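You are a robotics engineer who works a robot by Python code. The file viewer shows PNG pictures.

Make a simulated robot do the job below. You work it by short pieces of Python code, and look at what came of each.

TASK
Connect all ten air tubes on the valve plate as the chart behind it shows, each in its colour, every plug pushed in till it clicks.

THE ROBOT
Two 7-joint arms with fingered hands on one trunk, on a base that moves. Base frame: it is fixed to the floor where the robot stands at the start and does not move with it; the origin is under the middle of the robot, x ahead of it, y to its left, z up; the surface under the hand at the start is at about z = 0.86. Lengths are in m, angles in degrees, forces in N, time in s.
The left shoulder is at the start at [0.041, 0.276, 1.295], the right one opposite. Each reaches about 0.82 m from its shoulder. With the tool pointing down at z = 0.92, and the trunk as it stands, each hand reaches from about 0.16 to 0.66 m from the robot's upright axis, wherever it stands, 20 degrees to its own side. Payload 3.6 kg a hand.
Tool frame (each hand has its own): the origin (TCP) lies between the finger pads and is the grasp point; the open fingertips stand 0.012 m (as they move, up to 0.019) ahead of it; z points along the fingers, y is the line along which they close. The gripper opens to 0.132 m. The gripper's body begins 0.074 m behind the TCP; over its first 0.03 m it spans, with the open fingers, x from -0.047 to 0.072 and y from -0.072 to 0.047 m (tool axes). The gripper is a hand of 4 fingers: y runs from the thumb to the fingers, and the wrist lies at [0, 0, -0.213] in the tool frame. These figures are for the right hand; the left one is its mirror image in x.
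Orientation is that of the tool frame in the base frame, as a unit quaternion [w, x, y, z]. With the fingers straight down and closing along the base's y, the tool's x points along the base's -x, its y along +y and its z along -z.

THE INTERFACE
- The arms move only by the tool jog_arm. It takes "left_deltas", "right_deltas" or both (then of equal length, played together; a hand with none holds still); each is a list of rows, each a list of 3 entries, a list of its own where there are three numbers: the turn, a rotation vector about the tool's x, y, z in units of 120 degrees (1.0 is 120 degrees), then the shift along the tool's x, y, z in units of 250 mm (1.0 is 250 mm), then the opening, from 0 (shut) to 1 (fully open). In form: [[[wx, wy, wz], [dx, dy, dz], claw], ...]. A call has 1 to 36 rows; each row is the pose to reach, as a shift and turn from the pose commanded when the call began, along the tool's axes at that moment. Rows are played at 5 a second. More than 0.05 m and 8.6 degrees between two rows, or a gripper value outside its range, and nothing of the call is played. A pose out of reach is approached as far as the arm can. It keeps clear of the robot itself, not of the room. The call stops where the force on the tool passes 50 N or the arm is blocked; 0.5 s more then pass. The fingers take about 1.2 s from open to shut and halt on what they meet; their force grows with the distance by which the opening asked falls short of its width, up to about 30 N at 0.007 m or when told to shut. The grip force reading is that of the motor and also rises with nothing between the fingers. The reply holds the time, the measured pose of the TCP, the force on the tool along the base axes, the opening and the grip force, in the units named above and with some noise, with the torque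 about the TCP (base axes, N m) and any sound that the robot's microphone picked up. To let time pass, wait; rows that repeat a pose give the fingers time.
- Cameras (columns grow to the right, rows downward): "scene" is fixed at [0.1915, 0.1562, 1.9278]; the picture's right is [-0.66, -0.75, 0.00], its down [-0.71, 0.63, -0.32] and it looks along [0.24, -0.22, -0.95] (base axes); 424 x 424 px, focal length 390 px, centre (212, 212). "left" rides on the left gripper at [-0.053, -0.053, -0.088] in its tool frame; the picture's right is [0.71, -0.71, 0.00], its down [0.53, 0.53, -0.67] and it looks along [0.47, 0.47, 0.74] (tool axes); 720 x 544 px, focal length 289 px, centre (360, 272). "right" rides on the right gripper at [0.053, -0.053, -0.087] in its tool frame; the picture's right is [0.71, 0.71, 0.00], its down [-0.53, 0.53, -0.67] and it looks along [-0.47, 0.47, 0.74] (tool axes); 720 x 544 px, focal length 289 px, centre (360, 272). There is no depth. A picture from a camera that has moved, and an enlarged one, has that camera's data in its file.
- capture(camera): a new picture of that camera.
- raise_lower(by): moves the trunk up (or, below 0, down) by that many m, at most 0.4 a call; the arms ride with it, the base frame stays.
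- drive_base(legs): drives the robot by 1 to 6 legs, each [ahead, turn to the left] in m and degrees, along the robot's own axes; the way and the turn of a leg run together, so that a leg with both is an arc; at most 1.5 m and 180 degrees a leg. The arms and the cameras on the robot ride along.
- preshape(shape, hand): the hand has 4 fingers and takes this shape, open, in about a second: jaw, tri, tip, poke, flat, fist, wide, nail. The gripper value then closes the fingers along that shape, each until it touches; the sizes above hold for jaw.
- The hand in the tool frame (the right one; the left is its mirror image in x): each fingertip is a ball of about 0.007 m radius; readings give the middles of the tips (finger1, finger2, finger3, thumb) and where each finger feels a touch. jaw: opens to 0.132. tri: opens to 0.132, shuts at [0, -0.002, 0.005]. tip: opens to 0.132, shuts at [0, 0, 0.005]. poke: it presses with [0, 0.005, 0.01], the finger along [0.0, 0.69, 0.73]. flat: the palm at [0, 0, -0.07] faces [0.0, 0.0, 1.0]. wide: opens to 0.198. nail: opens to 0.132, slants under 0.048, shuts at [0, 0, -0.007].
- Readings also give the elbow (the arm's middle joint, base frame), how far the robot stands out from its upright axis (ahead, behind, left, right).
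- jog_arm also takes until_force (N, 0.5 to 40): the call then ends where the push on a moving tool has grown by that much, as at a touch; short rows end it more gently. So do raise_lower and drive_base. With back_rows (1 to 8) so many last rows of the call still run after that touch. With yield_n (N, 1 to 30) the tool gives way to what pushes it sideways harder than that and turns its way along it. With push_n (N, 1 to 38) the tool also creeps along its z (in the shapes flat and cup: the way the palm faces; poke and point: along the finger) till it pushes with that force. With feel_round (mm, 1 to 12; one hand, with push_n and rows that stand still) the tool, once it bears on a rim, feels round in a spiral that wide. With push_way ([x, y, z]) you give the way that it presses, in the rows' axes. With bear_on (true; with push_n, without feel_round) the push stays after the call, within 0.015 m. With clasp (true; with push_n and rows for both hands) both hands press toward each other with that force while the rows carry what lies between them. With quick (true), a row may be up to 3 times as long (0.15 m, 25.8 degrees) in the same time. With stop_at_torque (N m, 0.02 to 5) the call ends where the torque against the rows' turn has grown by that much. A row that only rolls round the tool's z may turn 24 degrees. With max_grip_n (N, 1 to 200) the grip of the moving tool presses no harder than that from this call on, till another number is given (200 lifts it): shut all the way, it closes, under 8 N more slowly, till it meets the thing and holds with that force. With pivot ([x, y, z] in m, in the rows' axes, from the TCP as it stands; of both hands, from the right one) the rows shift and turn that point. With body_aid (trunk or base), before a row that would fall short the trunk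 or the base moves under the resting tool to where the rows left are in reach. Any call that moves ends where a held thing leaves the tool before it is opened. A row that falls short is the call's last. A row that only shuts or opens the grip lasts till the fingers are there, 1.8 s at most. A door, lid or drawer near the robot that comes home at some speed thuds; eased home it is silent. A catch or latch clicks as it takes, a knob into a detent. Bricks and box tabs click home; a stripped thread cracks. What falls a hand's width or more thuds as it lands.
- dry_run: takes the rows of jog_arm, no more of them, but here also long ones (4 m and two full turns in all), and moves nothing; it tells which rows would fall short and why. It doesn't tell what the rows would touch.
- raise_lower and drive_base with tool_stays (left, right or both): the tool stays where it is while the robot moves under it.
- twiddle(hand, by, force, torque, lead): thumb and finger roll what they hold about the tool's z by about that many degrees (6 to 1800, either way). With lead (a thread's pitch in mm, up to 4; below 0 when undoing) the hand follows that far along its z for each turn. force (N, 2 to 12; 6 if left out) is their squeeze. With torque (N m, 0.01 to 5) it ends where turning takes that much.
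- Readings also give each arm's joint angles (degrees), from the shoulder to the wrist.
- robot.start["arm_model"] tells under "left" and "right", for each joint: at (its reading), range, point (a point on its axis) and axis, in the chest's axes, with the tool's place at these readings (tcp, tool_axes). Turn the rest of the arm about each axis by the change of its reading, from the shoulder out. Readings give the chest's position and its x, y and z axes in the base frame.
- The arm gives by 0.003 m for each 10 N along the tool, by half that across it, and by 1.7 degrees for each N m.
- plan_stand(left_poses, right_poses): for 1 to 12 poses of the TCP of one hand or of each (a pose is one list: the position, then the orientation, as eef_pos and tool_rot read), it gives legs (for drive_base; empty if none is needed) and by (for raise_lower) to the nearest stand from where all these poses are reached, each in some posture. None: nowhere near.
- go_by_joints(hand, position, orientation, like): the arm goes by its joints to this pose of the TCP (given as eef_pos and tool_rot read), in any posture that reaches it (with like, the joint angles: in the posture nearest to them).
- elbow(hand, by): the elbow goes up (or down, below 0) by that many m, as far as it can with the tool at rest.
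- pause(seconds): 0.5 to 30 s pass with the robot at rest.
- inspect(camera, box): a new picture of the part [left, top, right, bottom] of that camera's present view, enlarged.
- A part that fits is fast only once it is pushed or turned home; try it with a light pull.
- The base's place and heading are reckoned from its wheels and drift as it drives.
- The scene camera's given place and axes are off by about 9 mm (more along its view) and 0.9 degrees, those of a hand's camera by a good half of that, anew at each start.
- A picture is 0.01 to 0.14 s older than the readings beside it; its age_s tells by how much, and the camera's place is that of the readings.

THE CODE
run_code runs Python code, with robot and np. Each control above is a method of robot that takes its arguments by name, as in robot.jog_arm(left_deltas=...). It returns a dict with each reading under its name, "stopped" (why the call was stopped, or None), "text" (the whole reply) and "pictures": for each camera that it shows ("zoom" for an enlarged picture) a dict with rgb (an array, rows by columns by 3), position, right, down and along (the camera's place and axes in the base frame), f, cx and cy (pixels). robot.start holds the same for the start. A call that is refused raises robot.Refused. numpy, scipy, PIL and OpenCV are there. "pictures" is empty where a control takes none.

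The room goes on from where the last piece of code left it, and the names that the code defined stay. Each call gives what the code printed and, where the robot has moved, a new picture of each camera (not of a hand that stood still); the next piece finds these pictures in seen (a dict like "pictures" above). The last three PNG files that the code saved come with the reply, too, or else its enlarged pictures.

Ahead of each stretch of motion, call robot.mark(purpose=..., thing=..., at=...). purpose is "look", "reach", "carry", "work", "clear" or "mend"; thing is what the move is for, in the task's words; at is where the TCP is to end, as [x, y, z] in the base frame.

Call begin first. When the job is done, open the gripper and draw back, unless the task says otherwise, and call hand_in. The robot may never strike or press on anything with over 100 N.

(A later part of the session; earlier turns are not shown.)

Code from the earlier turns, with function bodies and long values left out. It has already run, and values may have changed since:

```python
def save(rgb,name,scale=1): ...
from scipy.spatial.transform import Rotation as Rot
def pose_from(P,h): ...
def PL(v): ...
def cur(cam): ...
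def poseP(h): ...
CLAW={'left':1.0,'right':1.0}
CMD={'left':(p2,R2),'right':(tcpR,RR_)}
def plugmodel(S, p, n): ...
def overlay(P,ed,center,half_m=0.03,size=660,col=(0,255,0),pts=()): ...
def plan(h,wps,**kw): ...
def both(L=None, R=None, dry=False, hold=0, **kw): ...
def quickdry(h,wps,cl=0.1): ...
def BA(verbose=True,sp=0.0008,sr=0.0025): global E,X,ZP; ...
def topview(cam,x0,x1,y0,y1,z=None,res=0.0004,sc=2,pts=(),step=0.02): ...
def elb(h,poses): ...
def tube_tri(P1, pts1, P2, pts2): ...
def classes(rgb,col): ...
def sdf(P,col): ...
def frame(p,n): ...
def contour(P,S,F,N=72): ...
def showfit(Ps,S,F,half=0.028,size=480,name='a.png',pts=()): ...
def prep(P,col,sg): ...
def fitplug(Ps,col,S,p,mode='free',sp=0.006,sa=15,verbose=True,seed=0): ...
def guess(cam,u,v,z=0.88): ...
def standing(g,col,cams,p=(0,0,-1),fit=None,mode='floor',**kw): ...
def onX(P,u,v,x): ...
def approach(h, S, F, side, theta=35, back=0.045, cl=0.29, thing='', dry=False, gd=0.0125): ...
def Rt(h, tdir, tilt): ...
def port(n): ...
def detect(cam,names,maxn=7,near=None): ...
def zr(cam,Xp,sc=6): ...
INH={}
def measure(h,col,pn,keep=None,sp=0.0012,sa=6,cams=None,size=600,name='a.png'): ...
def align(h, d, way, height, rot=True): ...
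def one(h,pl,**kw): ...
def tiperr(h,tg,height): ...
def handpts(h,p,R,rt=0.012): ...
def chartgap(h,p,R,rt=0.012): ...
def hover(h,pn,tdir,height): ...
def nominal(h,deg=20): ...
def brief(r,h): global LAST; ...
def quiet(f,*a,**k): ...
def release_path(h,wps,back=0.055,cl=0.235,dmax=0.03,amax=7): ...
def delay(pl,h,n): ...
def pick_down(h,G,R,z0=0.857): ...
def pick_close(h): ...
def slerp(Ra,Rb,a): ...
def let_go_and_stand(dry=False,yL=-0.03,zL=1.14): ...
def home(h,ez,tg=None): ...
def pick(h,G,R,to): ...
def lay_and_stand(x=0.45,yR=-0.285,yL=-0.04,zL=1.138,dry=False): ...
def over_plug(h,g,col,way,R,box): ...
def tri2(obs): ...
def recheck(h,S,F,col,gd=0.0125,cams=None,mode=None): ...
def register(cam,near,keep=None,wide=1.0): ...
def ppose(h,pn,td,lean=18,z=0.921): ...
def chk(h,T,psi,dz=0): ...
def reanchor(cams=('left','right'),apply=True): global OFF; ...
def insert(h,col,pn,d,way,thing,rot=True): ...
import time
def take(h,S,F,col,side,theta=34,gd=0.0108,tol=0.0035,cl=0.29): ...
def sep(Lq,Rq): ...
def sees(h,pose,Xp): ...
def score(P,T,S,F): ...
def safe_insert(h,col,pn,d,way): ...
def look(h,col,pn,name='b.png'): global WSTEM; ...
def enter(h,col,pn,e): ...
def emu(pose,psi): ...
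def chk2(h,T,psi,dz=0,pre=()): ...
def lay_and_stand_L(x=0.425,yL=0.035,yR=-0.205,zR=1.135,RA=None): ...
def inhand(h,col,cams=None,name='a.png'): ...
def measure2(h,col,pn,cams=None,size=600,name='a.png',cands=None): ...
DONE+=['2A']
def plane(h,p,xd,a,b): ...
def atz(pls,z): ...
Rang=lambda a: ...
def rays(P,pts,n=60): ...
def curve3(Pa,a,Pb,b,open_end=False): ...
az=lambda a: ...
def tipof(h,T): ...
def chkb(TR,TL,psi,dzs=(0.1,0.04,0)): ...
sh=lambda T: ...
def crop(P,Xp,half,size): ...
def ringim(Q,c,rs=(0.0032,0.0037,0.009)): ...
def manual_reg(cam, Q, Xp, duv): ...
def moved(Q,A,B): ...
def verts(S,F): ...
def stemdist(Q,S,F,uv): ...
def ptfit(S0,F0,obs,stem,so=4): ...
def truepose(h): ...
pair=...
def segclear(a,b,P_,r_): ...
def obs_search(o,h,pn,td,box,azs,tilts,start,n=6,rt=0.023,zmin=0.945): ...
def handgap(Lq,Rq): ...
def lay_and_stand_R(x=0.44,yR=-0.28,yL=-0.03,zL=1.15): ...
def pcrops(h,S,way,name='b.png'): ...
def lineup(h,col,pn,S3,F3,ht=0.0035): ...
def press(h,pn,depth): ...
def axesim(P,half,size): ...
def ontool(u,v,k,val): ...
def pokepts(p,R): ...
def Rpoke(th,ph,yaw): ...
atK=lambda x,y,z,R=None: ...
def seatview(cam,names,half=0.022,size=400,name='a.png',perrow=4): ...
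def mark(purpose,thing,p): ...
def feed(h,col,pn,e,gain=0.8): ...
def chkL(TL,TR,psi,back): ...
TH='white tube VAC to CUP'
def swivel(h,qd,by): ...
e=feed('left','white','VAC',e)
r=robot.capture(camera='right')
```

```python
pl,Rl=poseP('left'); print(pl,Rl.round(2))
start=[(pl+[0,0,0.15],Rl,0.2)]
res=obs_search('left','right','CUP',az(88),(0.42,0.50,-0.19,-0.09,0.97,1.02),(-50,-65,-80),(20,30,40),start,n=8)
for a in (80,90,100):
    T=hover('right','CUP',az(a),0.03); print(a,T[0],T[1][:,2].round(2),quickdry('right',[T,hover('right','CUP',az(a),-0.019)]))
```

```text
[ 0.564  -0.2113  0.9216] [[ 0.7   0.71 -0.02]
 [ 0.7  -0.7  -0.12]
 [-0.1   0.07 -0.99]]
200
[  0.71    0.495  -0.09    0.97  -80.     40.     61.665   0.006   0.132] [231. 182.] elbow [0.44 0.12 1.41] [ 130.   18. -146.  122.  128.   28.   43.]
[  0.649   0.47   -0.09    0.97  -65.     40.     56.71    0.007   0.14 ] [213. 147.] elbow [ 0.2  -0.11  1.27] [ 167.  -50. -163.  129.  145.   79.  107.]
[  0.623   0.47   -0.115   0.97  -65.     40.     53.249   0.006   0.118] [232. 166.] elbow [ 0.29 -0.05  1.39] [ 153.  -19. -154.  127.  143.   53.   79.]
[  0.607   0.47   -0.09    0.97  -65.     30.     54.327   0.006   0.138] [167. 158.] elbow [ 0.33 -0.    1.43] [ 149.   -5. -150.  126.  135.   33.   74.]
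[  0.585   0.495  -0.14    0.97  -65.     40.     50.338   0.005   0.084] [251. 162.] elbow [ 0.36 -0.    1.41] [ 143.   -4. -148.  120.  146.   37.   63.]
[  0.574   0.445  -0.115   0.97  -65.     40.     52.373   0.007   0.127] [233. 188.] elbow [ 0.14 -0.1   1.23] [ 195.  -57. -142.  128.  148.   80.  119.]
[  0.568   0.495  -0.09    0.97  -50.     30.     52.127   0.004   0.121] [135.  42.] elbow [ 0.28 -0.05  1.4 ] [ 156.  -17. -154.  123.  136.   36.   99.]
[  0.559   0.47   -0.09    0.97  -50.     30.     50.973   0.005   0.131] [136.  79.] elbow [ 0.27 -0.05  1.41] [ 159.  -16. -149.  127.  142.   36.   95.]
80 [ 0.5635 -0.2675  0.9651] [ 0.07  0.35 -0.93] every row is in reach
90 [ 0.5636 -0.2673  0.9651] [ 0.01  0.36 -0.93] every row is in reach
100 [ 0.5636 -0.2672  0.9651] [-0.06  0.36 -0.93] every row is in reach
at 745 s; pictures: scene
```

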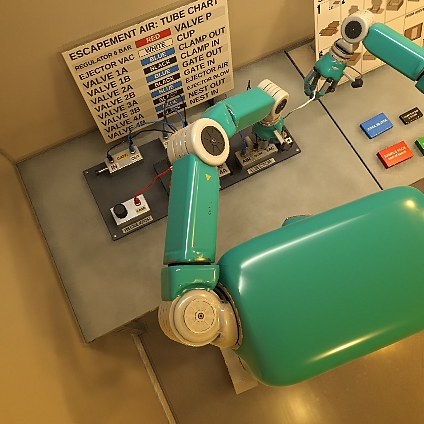

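```python
Th=[hover('right','CUP',az(88),z) for z in (0.03,0.004)]; HP=[handpts('right',*T) for T in Th]; camh=sees('right',Th[1],port('CUP'))[1]; print(camh)
pl,Rl=poseP('left')
for (x,y,z,a,t) in [(0.47,-0.13,0.97,-70,30),(0.48,-0.14,0.97,-70,25),(0.48,-0.15,0.97,-65,25),(0.485,-0.15,0.97,-70,20),(0.48,-0.16,0.965,-60,25),(0.485,-0.13,0.97,-65,20),(0.485,-0.13,0.965,-60,15)]:
    T=(np.array([x,y,z]),Rt('left',az(a),t)); uv,c=sees('left',T,port('CUP')+[0,0,0.015])
    cl=min(segclear(c,port('CUP')+[0,0,zz+0.004],*hp) for zz,hp in zip((0.03,0.004),HP))
    v1,v2=c-port('CUP'),camh-port('CUP'); ang=np.degrees(np.arccos(v1@v2/np.linalg.norm(v1)/np.linalg.norm(v2)))
    Po,ro=handpts('left',*T,0.023)
    print((x,y,z,a,t),uv,c,'cl',round(cl,3),'ang',round(ang),'maxX',(Po[:,0]+ro).max().round(3),'dist',np.linalg.norm(v1).round(3))
    p_=release_path('left',[(pl+[-0.003,0.005,0.14],Rl,0.235),(np.array([0.50,(y-0.21)/2,1.05]),Rt('left',az((a-90)/2),t*0.7),0.2),(*T,0.15)])
    o=elb('left',p_[0])
```

```text
[ 0.487 -0.296  1.02 ]
(0.47, -0.13, 0.97, -70, 30) [215. 206.] [ 0.385 -0.114  1.046] cl 0.005 ang 50 maxX 0.514 dist 0.272
left elbow min [ 0.333 -0.009  1.259] max [0.471 0.143 1.449] q end [ 148.   -5. -147.  119.  128.   29.   79.] q6 range -64.0 29.0 q2min -5.0
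(0.48, -0.14, 0.97, -70, 25) [206. 209.] [ 0.397 -0.131  1.049] cl 0.004 ang 47 maxX 0.525 dist 0.256
left elbow min [0.361 0.017 1.259] max [0.471 0.133 1.435] q end [ 144.    1. -142.  113.  115.   14.   88.] q6 range -65.0 14.0 q2min 1.0
(0.48, -0.15, 0.97, -65, 25) [209. 201.] [ 0.397 -0.148  1.049] cl 0.004 ang 44 maxX 0.526 dist 0.247
left elbow min [0.346 0.002 1.259] max [0.471 0.125 1.436] q end [ 146.   -3. -142.  112.  118.   14.   93.] q6 range -65.0 14.0 q2min -3.0
(0.485, -0.15, 0.97, -70, 20) [200. 218.] [ 0.404 -0.147  1.052] cl 0.003 ang 44 maxX 0.532 dist 0.245
left elbow min [0.422 0.056 1.259] max [0.471 0.12  1.411] q end [ 132.   12. -129.  108.  110.  -11.   83.] q6 range -65.0 -11.0 q2min 2.0
(0.48, -0.16, 0.965, -60, 25) [207. 196.] [ 0.397 -0.165  1.044] cl 0.004 ang 41 maxX 0.525 dist 0.237
left elbow min [ 0.332 -0.014  1.259] max [0.471 0.116 1.436] q end [ 148.   -7. -142.  110.  121.   13.   98.] q6 range -64.0 13.0 q2min -7.0
(0.485, -0.13, 0.97, -65, 20) [165. 186.] [ 0.405 -0.134  1.052] cl 0.004 ang 46 maxX 0.532 dist 0.251
left elbow min [0.397 0.056 1.259] max [0.471 0.127 1.427] q end [ 138.    9. -135.  112.  109.   -3.   92.] q6 range -64.0 -3.0 q2min 2.0
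(0.485, -0.13, 0.965, -60, 15) [125. 177.] [ 0.409 -0.148  1.049] cl 0.003 ang 44 maxX 0.534 dist 0.239
left elbow min [0.419 0.056 1.259] max [0.471 0.116 1.416] q end [ 132.   12. -129.  108.  114.  -16.   89.] q6 range -64.0 -16.0 q2min 2.0
at 745 s; pictures: none, as the robot has not moved
```

```python
pl,Rl=poseP('left'); TO=(np.array([0.478,-0.135,0.968]),Rt('left',az(-65),25))
Lq=release_path('left',[(pl+[0.0,0.004,0.135],Rl,0.235),(np.array([0.535,-0.203,1.085]),Rt('left',az(-87),9),0.2),(np.array([0.485,-0.18,1.055]),Rt('left',az(-77),18),0.15),(*TO,0.15)],dmax=0.032)
TH_=hover('right','CUP',az(88),0.03)
Rq=plan('right',[(np.array([0.59,-0.325,0.985]),Rot.from_rotvec(0.5*Rot.from_matrix(TH_[1]@CMD['right'][1].T).as_rotvec()).as_matrix()@CMD['right'][1],0),(*TH_,0)],dmax=0.02,amax=5)
n=len(Lq[0])-len(Rq[0])+1; Rq=delay(Rq,'right',n); print(len(Lq[0]),n,CLAW)
handgap(Lq,Rq); elb('left',Lq[0]); elb('right',Rq[0]); both(L=Lq,R=Rq,dry=True)
print(np.array([p for p,R in Lq[0]]).round(3))
```

```text
16 8 {'left': 0, 'right': np.int64(0)}
hand gap 0.096 at row 16 of 17
left elbow min [ 0.339 -0.002  1.259] max [0.471 0.123 1.442] q end [ 147.   -4. -144.  115.  120.   18.   91.] q6 range -65.0 18.0 q2min -4.0
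right elbow min [ 0.351 -0.56   1.161] max [ 0.357 -0.551  1.173] q end [ 63.  52. -60. 100.  91. -75.   7.] q6 range -87.0 -75.0 q2min 52.0
17 rows; every row is in reach
left fingertips at the last pose, as now bent (base frame): [[0.421, -0.267, 0.97], [0.434, -0.265, 0.97], [0.433, -0.252, 0.963], [0.417, -0.254, 0.962]]
right fingertips at the last pose, as now bent (base frame): [[0.467, -0.399, 0.966], [0.48, -0.403, 0.966], [0.477, -0.417, 0.961], [0.462, -0.412, 0.96]]
[[ 0.564 -0.211  0.924]
 [ 0.564 -0.211  0.924]
 [ 0.564 -0.21   0.932]
 [ 0.565 -0.209  0.936]
 [ 0.565 -0.205  0.966]
 [ 0.565 -0.205  0.996]
 [ 0.565 -0.206  1.026]
 [ 0.564 -0.207  1.056]
 [ 0.547 -0.205  1.08 ]
 [ 0.521 -0.199  1.082]
 [ 0.496 -0.189  1.069]
 [ 0.484 -0.175  1.048]
 [ 0.48  -0.161  1.022]
 [ 0.478 -0.148  0.995]
 [ 0.478 -0.139  0.976]
 [ 0.478 -0.135  0.968]]
at 745 s; pictures: scene
```

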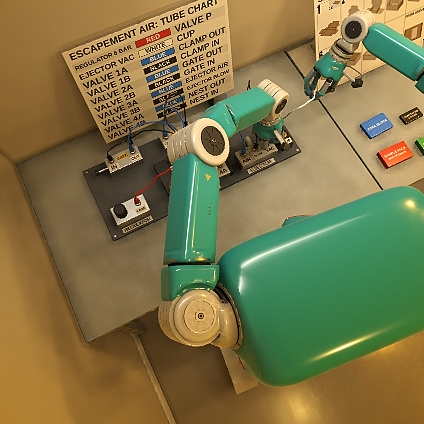

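```python
Rq=delay(Rq,'right',1)
mark('carry',TH,TH_[0])
r=both(L=Lq,R=Rq,hold=1); time.sleep(0.4)
WSTEM=1; d,way,S=measure2('right','white','CUP'); Qs=pcrops('right',S,way)
```

```text
t 750.3 
  left [ 0.482 -0.136  0.97 ] F [ 0.4 -0.1 -1.2] w 0.0202 grip 0.1 q [93, 30, -92, 116, 66, -55, 100] elb [0.51 0.21 1.26]
  right [ 0.562 -0.269  0.965] F [-0.1 -0.3  0.7] w 0.0173 grip 13.5 q [63, 52, -60, 100, 92, -75, 6] elb [ 0.35 -0.55  1.16]
  left err mm [ 2.7 -2.1  2.2] deg [0.04 0.04 0.05]
  right err mm [-0.1 -2.   1.1] deg [0.23 0.28 0.25]
right ports ['CUP'] dv [ 0.1 -0.8 -0.1] [0.06 0.01 0.01] res 0.01
left ports ['CUP'] dv [ 0.9 -0.3  0.2] [0.02 0.1  0.04] res 0.01
73.0 [-1.8  2.3 31.2] [-2.6  8.5]
72.0 [-2.   2.4 31.3] [-2.8  8.7]
72.0 [-1.9  2.3 31.2] [-2.6  8.5]
71.0 [-1.9  2.3 31.3] [-2.6  8.4]
tip-port mm [-1.8  2.3 31.2] lean deg [-2.6  8.5] in tool [-1.2 -3.  15.5] [-0.122 -0.193  0.974]
at 750 s; pictures: scene, right, left, a.png, b.png
```

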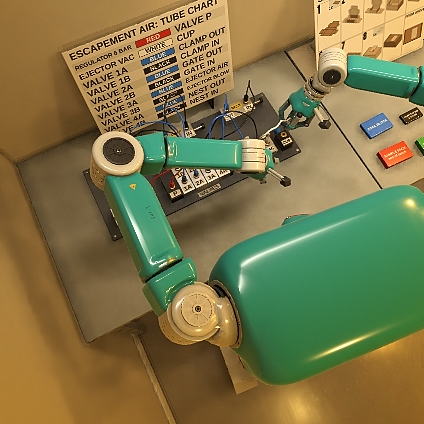

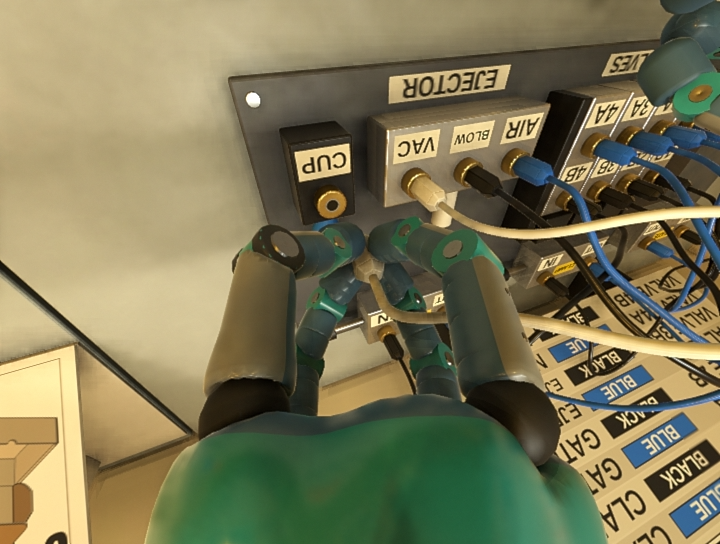

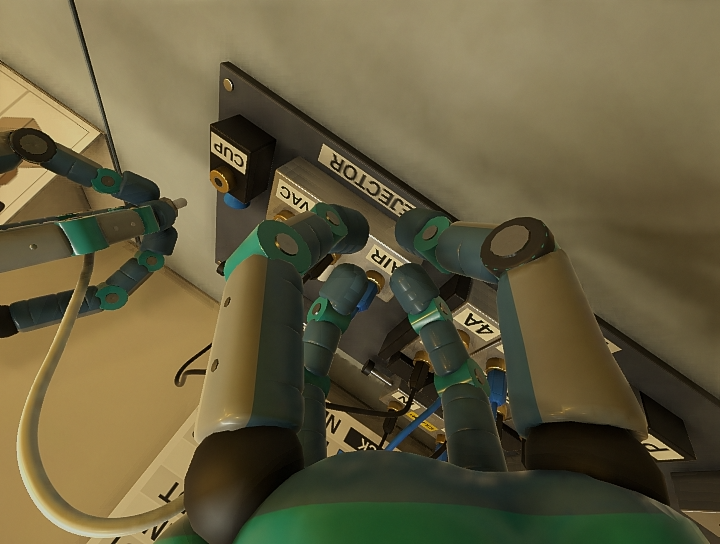

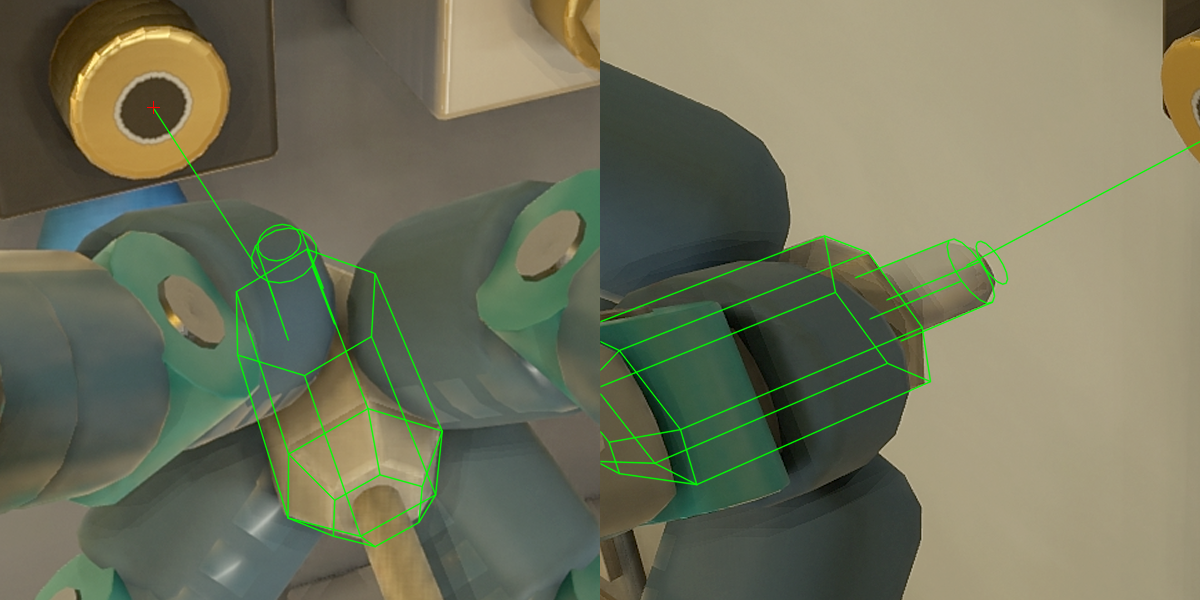

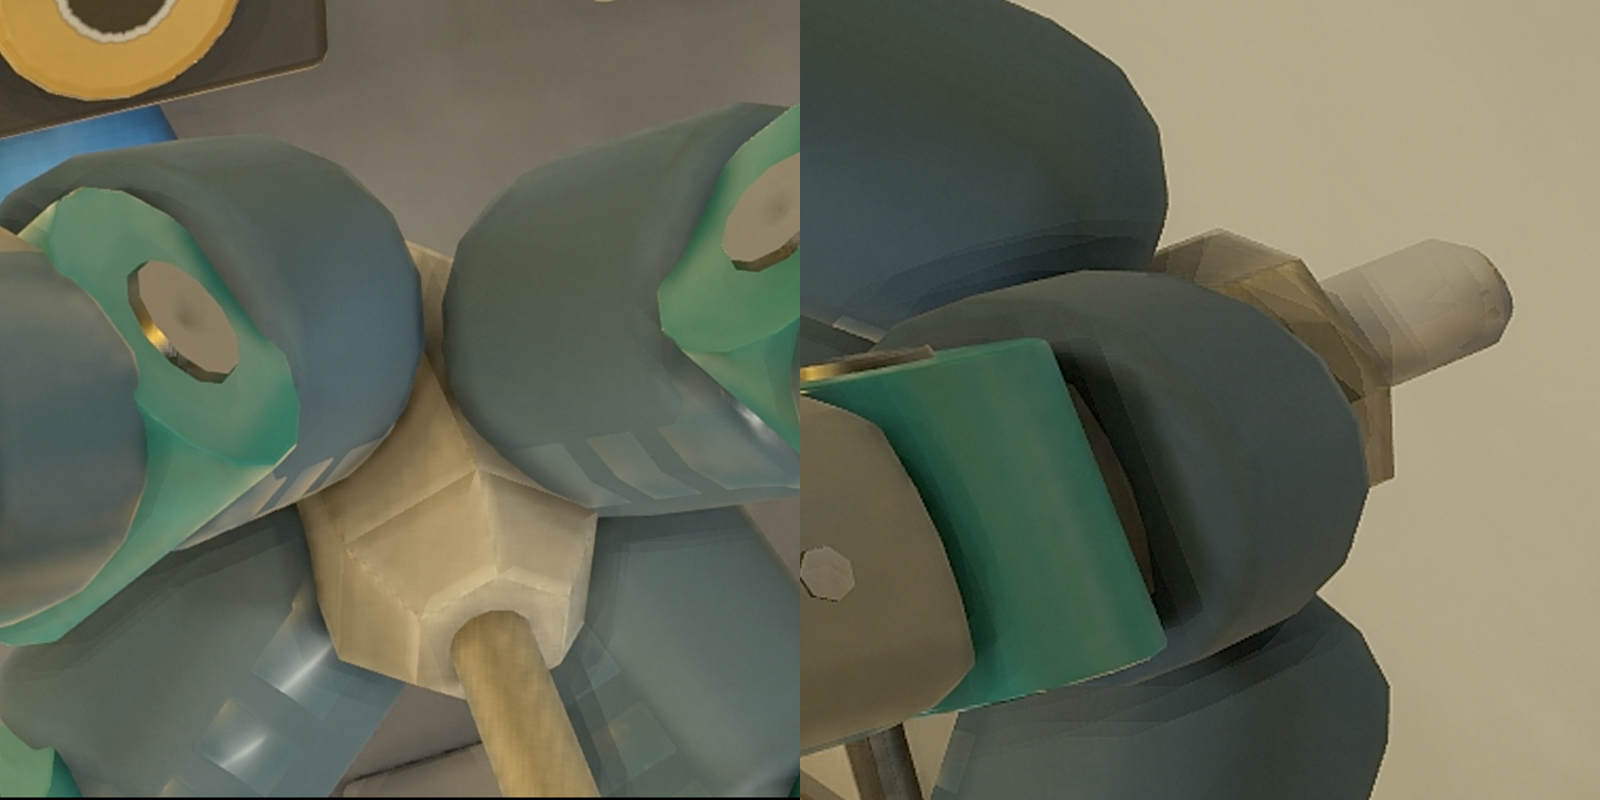

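```python
h='right'; p,R=truepose(h)
obs=[(Qs[0],[('B',(478,472)),('B',(346,543)),('B',(597,513)),('B',(341,660)),('C',(497,579)),('C',(422,617)),('C',(566,605))]),
     (Qs[1],[('A',(419,229)),('A',(501,260)),('A',(591,386)),('A',(593,478))])]
stem=[[],[(530,277),(625,240),(600,381),(690,343)]]
S3,F3=ptfit(S,R@INH[h][1],obs,stem)
print('tip-port',((S3+0.01*F3[:,0]-port('CUP'))*1000).round(1),'lean',np.degrees(F3[:2,0]).round(1))
```

```text
res [ 0 -1  0 -2 -1  3  0  0 -3  0  2  0  1  5  1 -3 -1  1  0 -2  1  0 -1  1  0 -2  2  2  4  5]
tip-port [-0.6  1.2 31. ] lean [0.4 6.7]
at 750 s; pictures: none, as the robot has not moved
```

```python
e=lineup('right','white','CUP',S3,F3); print(e); Qs=pair('right','CUP')
```

```text
every row is in reach 0.167
right elbow min [ 0.358 -0.55   1.147] max [ 0.369 -0.533  1.162] q end [ 63.  47. -66.  96.  84. -75.   8.] q6 range -77.0 -75.0 q2min 47.0
t 752.3 
  right [ 0.565 -0.264  0.937] F [-0.2 -0.8  0.2] w 0.0173 grip 12.7 q [64, 48, -64, 98, 86, -76, 10] elb [ 0.37 -0.53  1.16]
  right err mm [-1.3  2.7 -1.1] deg [ 0.02 -0.44  0.09]
right ports [] dv [ 0.1 -0.8 -0.1] [0.06 0.01 0.01] res None | left ports ['CUP'] dv [ 0.8 -0.2  0.2] [0.02 0.09 0.03] res 
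tip-port mm [-0.3  3.   2.4] lean deg [1.2 0.9] in tool [-2.5 -2.3 15.4] [-0.177 -0.156  0.972]
[-0.0003  0.003   0.0024]
at 752 s; pictures: scene, right, b.png, a.png
```

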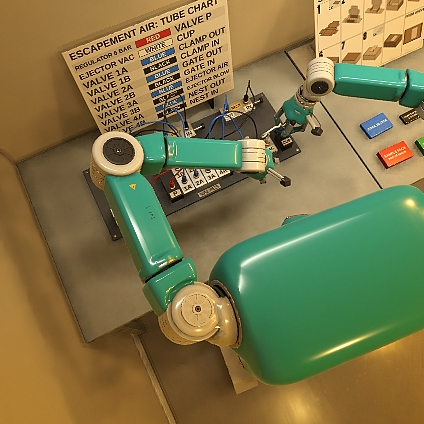

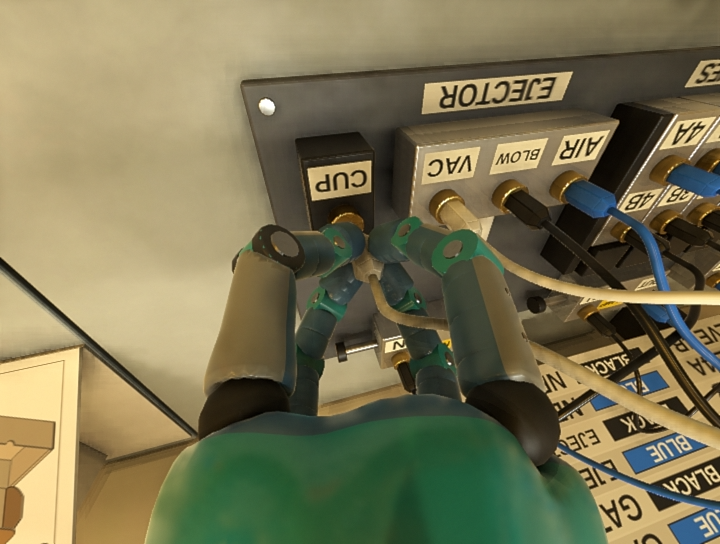

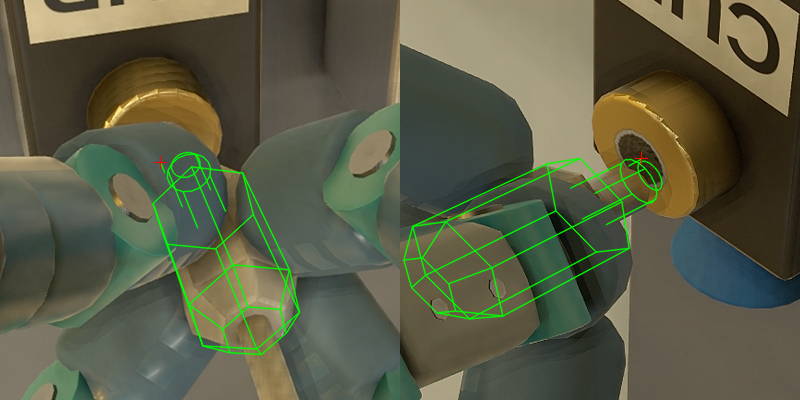

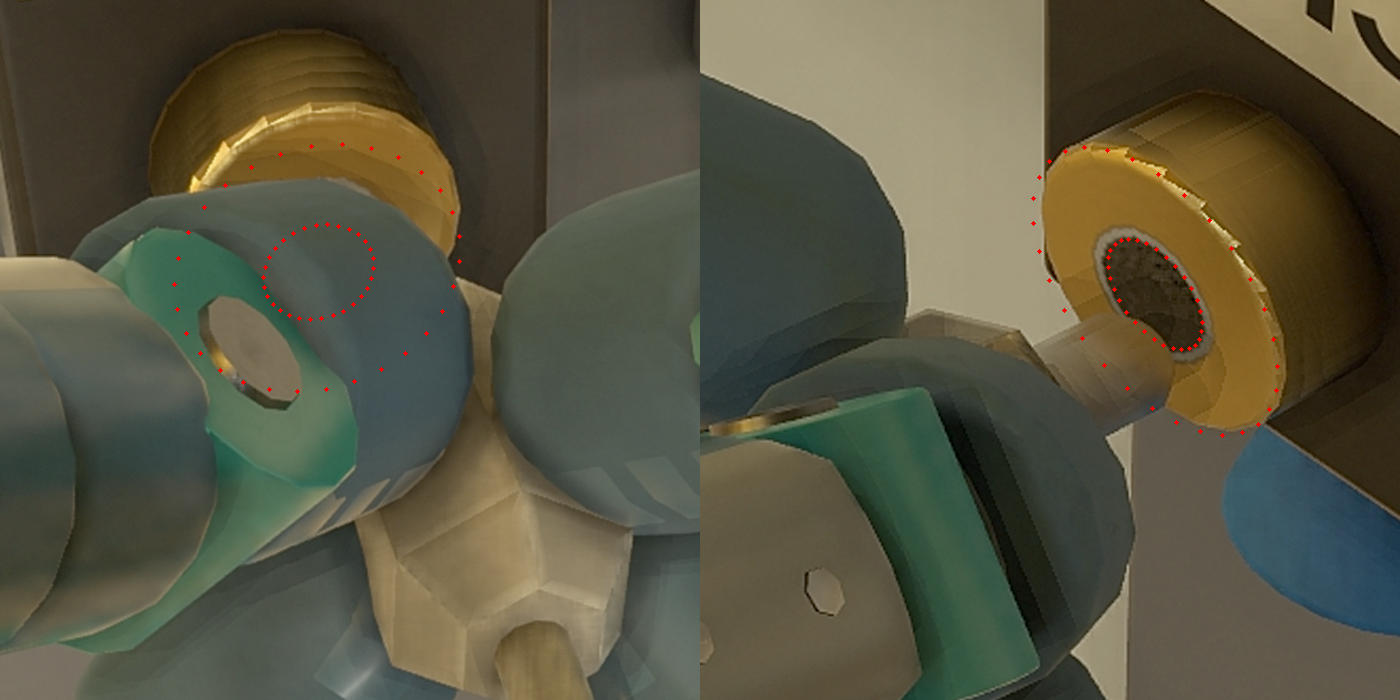

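```python
r=robot.capture(camera='right'); 
try: print(r['text'][:600])
except Exception as ex: print(ex)
Qs=pair('right','CUP',size=800); print(poseP('right')[0],CMD['right'][0],pose_from(cur('right'),'right')[0],PL(pose_from(cur('right'),'right')[0]))
```

```text
taken
[ 0.5629 -0.2649  0.9378] [ 0.5641 -0.2676  0.9389] [ 0.4709 -0.4065  0.9378] [ 0.5629 -0.2649  0.9378]
at 752 s; pictures: a.png
```

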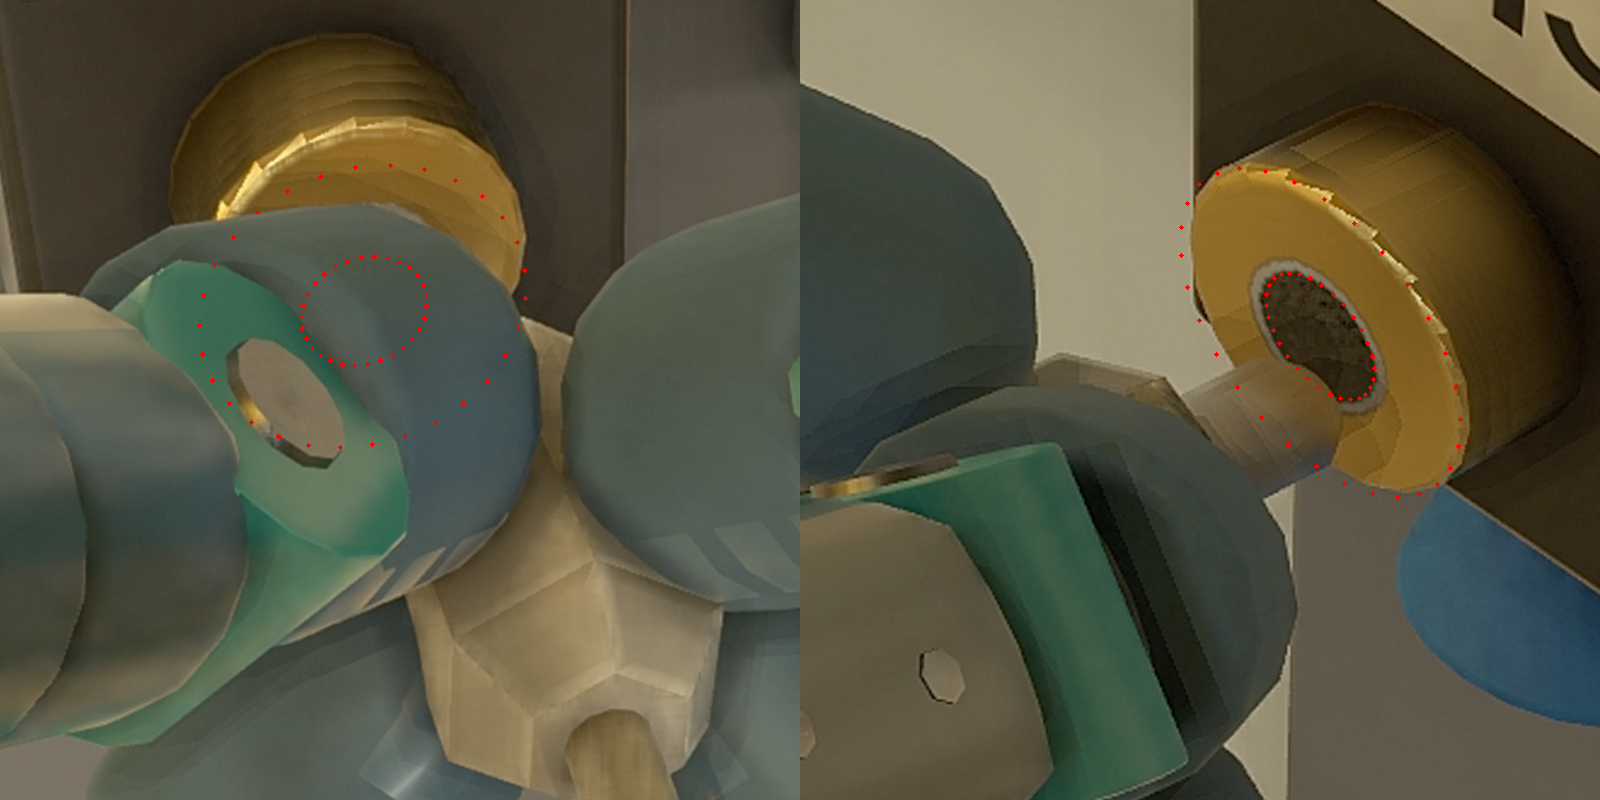

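```python
h='right'
A_,B_=manual_reg(h,Qs[0],port('CUP'),(5,-48)); Q0=moved(Qs[0],A_,B_)
p,R=truepose(h); S0=p+R@INH[h][0]; F0=R@INH[h][1]
print('rigid guess',((S0+0.01*F0[:,0]-port('CUP'))*1000).round(1),np.degrees(F0[:2,0]).round(1))
obs=[(Q0,[('B',(595,562)),('B',(451,635)),('B',(722,609)),('B',(448,756)),('C',(615,674)),('C',(534,714)),('C',(690,697))]),
     (Qs[1],[('A',(259,353)),('A',(363,377))])]
stem=[[],[(387,398),(455,364),(468,494),(525,468)]]
S4,F4=ptfit(S0,F0,obs,stem)
e=S4+0.01*F4[:,0]-port('CUP'); print('tip-port',(e*1000).round(1),'lean',np.degrees(F4[:2,0]).round(1))
ed=plugmodel(S4,F4[:,0],F4[:,2])+[(port('CUP'),port('CUP')+[0,0,0.02])]
save(np.hstack([overlay(P,ed,port('CUP')+[0,0,0.008],0.019,700,pts=[port('CUP')]) for P in (Q0,Qs[1])]),'a.png')
```

```text
[-0.0001  0.0012  0.0002 -0.0017 -0.0001 -0.    ]
rigid guess [1.6 2.4 3.6] [1.3 0.9]
res [ 1  1  1 -5  2  1  1 -3 -2  2  0 -2  0  3 -2  2  0 -1 -1  1  0  3  7  4  7  2]
tip-port [1.2 2.4 3.5] lean [1.5 1.3]
at 752 s; pictures: a.png
```

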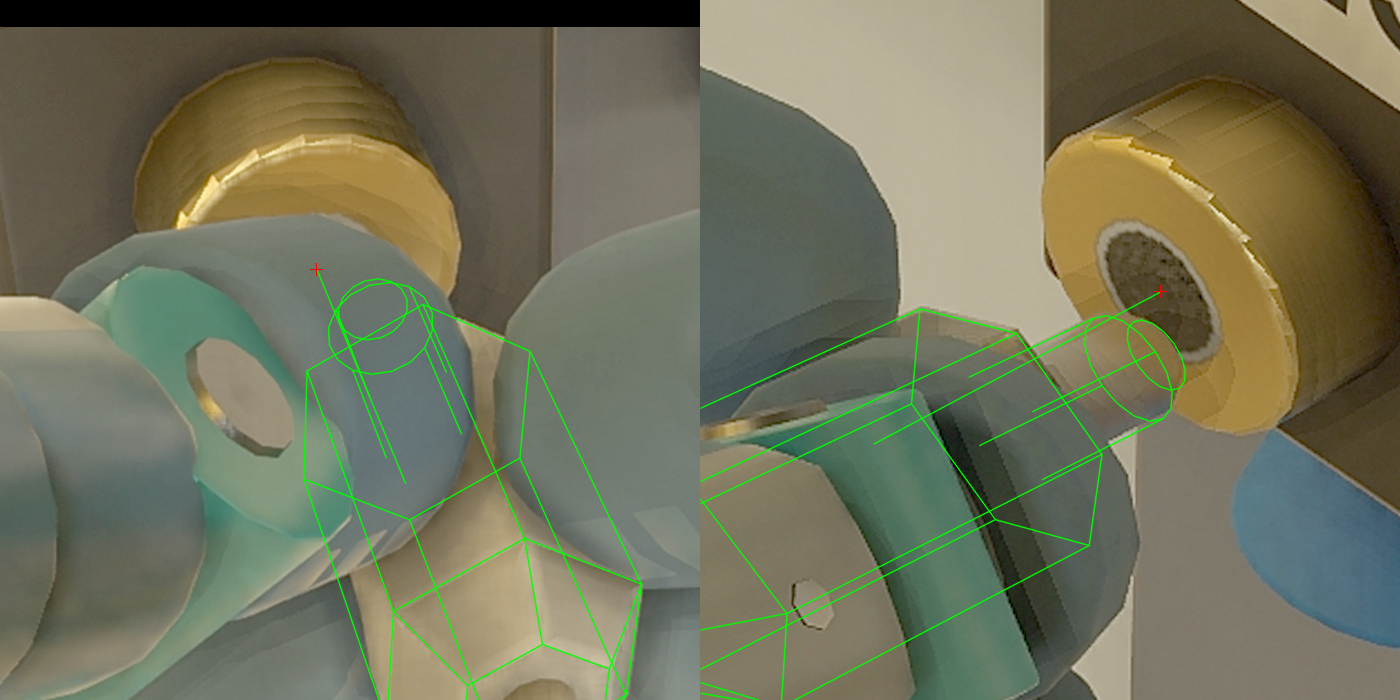

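```python
INH[h]=((S4-p)@R,R.T@F4)
pc,Rc=CMD[h]
r=one(h,([(pc-[0.0011,0.0023,0.0012],Rc)],[0]),hold=1); time.sleep(0.4)
e,way=look(h,'white','CUP'); Qs=pair(h,'CUP',size=800)
```

```text
t 753.2 
  right [ 0.563 -0.268  0.936] F [-0.7 -0.1  0.1] w 0.0173 grip 13.0 q [64, 49, -64, 99, 85, -76, 10] elb [ 0.37 -0.54  1.16]
  right err mm [-1.   2.  -0.9] deg [ 0.02 -0.5   0.02]
right ports [] dv [-0.1  1.2  0.2] [-0.09 -0.   -0.  ] res N | left ports ['CUP'] dv [ 0.5 -0.2  0.1] [0.02 0.06 0.02] res 
tip-port mm [-0.5 -1.   2.5] lean deg [0.3 0.4] in tool [-2.  -3.4 15.4] [-0.171 -0.176  0.969]
at 753 s; pictures: scene, b.png, a.png
```

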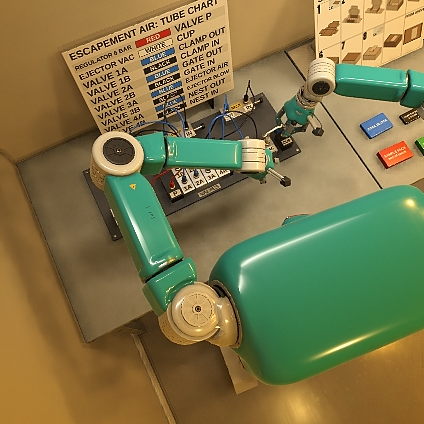

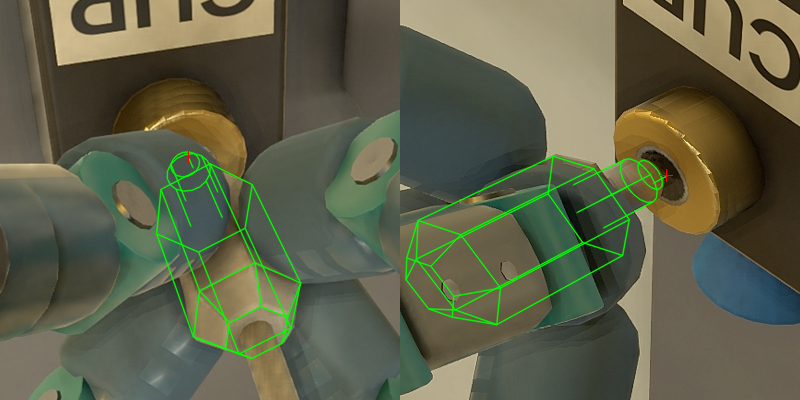

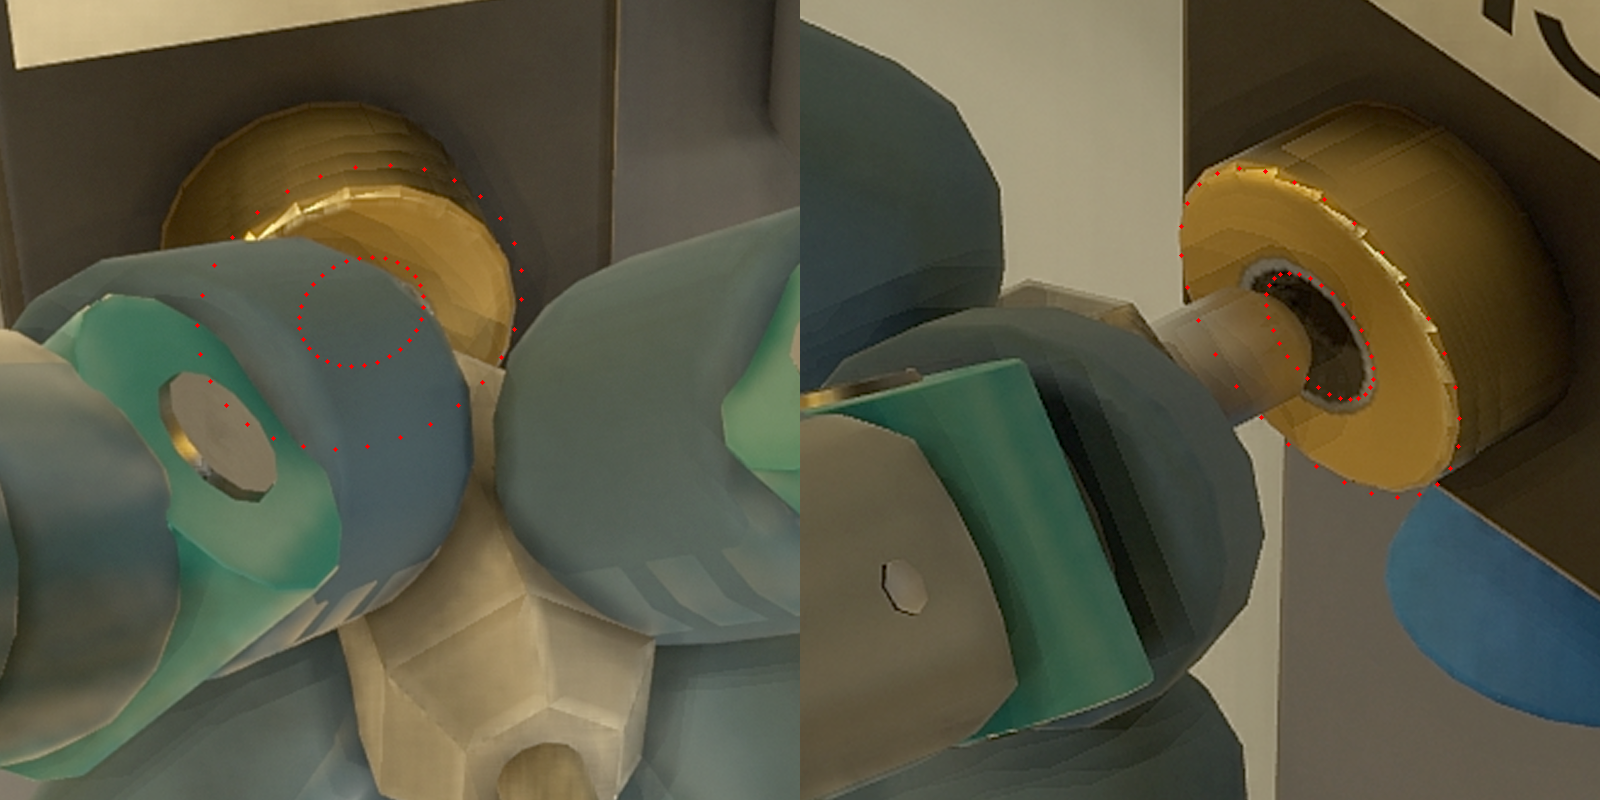

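```python
A_,B_=manual_reg('right',Qs[0],port('CUP'),(-2,17)); Q0=moved(Qs[0],A_,B_)
A_,B_=manual_reg('left',Qs[1],port('CUP'),(-8,0)); Q1=moved(Qs[1],A_,B_)
p,R=truepose(h); S0=p+R@INH[h][0]; F0=R@INH[h][1]
obs=[(Q0,[('B',(528,596)),('B',(384,669)),('B',(655,643)),('B',(381,790)),('C',(548,708)),('C',(467,748)),('C',(623,731))]),
     (Q1,[('A',(225,280)),('A',(333,304))])]
stem=[[],[(355,324),(425,290),(438,421),(495,395)]]
S4,F4=ptfit(S0,F0,obs,stem)
e=S4+0.01*F4[:,0]-port('CUP'); print('tip-port',(e*1000).round(1),'lean',np.degrees(F4[:2,0]).round(1))
```

```text
[ 0.      0.0005  0.0001 -0.0007  0.      0.    ]
[ 0.0007 -0.0002  0.0002  0.0003  0.0015  0.0006]
res [ 1  1  1 -5  2  1  0 -3 -3  1  1 -2  0  3 -2  2  0 -2  0  1 -2  3  6  3  8  1]
tip-port [-0.6 -0.5  1.9] lean [1.  0.7]
at 753 s; pictures: none, as the robot has not moved
```

```python
e=feed('right','white','CUP',e,gain=0.6); Qs=pair('right','CUP',size=800)
```

```text
t 754.7 
  right [ 0.565 -0.267  0.931] F [-0.7 -1.3  2.5] w 0.0175 grip 12.9 q [64, 48, -64, 98, 85, -76, 9] elb [ 0.37 -0.54  1.15]
  right err mm [0.5 3.  1.5] deg [-0.   -0.59 -0.  ]
right ports [] dv [0.  0.5 0.1] [-0.04  0.    0.  ] res None | left ports [] dv [ 0.7 -0.2  0.2] [0.02 0.08 0.03] res None
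tip-port mm [-0.1  0.3 -2.4] lean deg [-2.1 -0.4] in tool [-1.8 -3.7 15.2] [-0.151 -0.216  0.965]
at 755 s; pictures: scene, right, b.png, a.png
```

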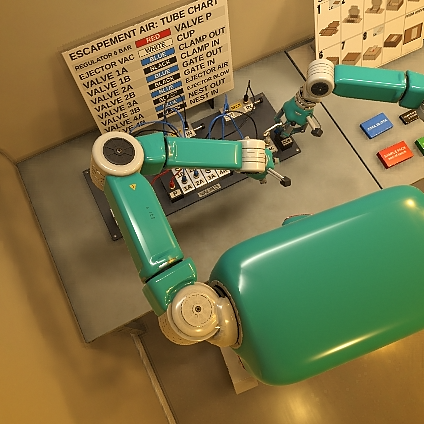

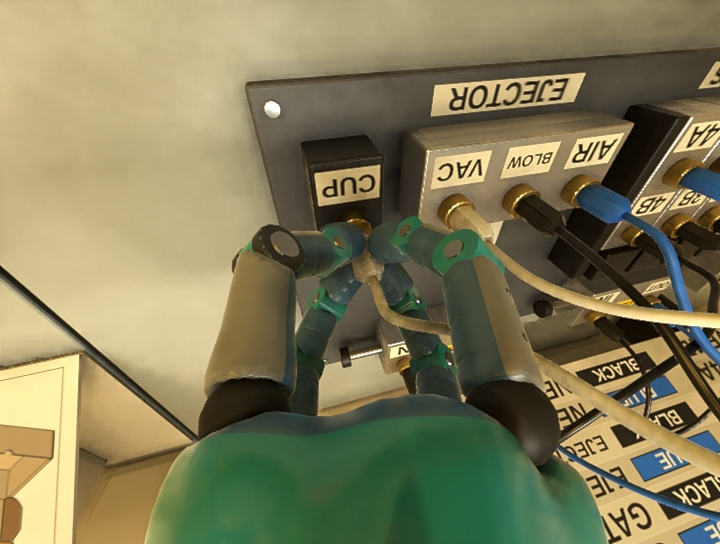

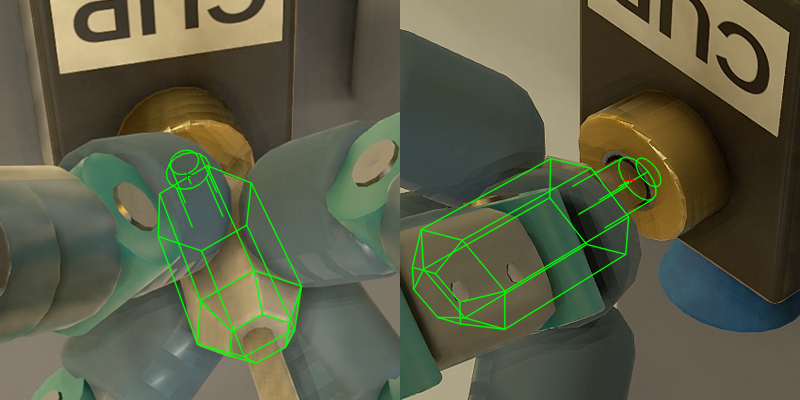

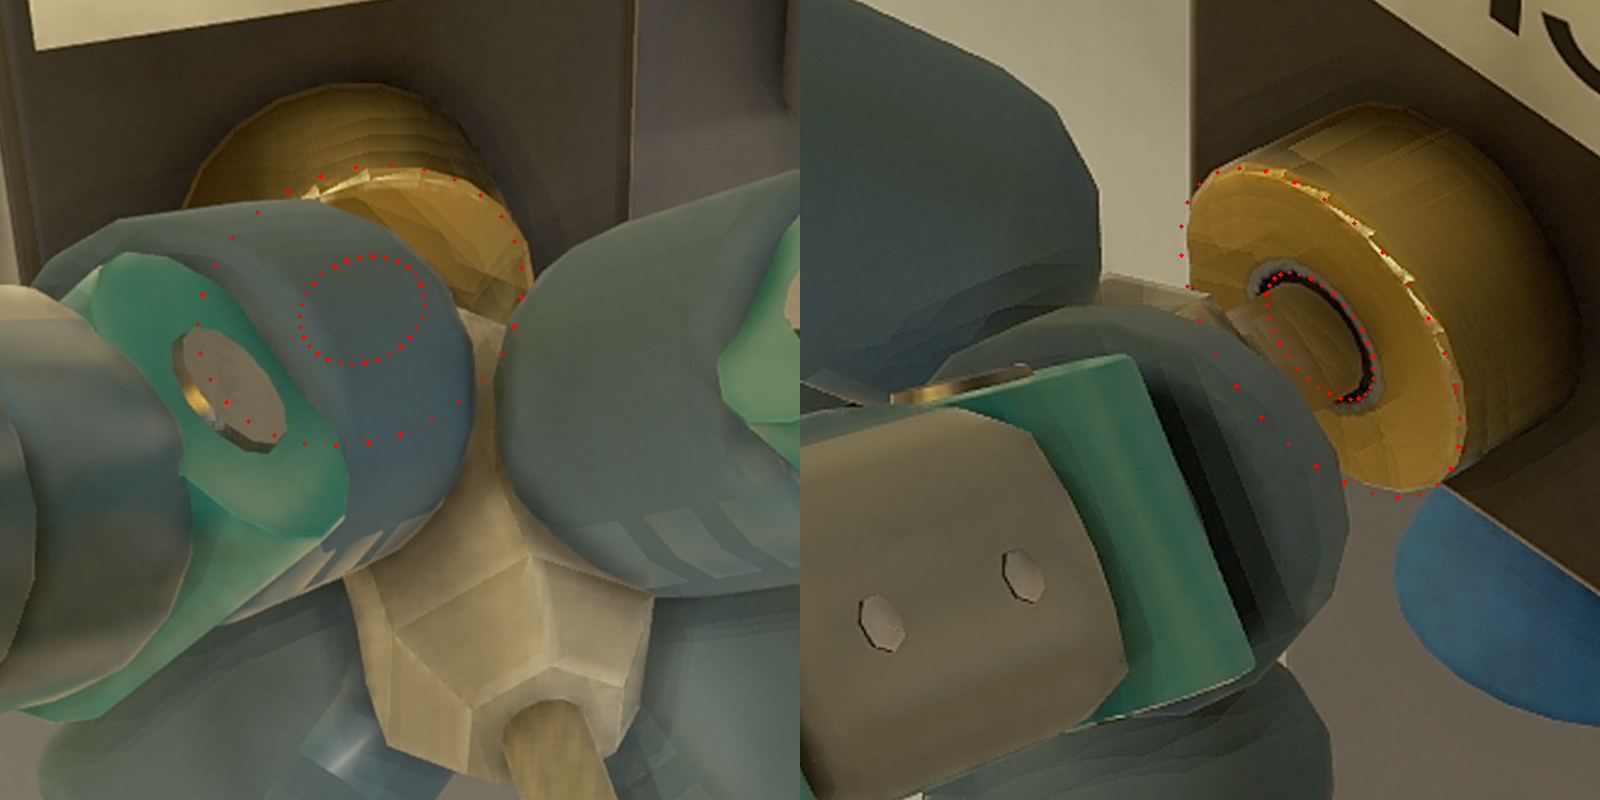

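```python
ok=press('right','CUP',0.0024); Qs=pair('right','CUP',size=800)
```

```text
t 756.6  heard: snap
  right [ 0.565 -0.267  0.923] F [-3.6 -2.9 15.9] w 0.0179 grip 13.0 q [63, 48, -65, 97, 84, -75, 9] elb [ 0.36 -0.54  1.15]
  right err mm [1.1 4.3 7.1] deg [ 0.21 -0.89  0.05]
SNAP
at 757 s; pictures: scene, right, a.png
```

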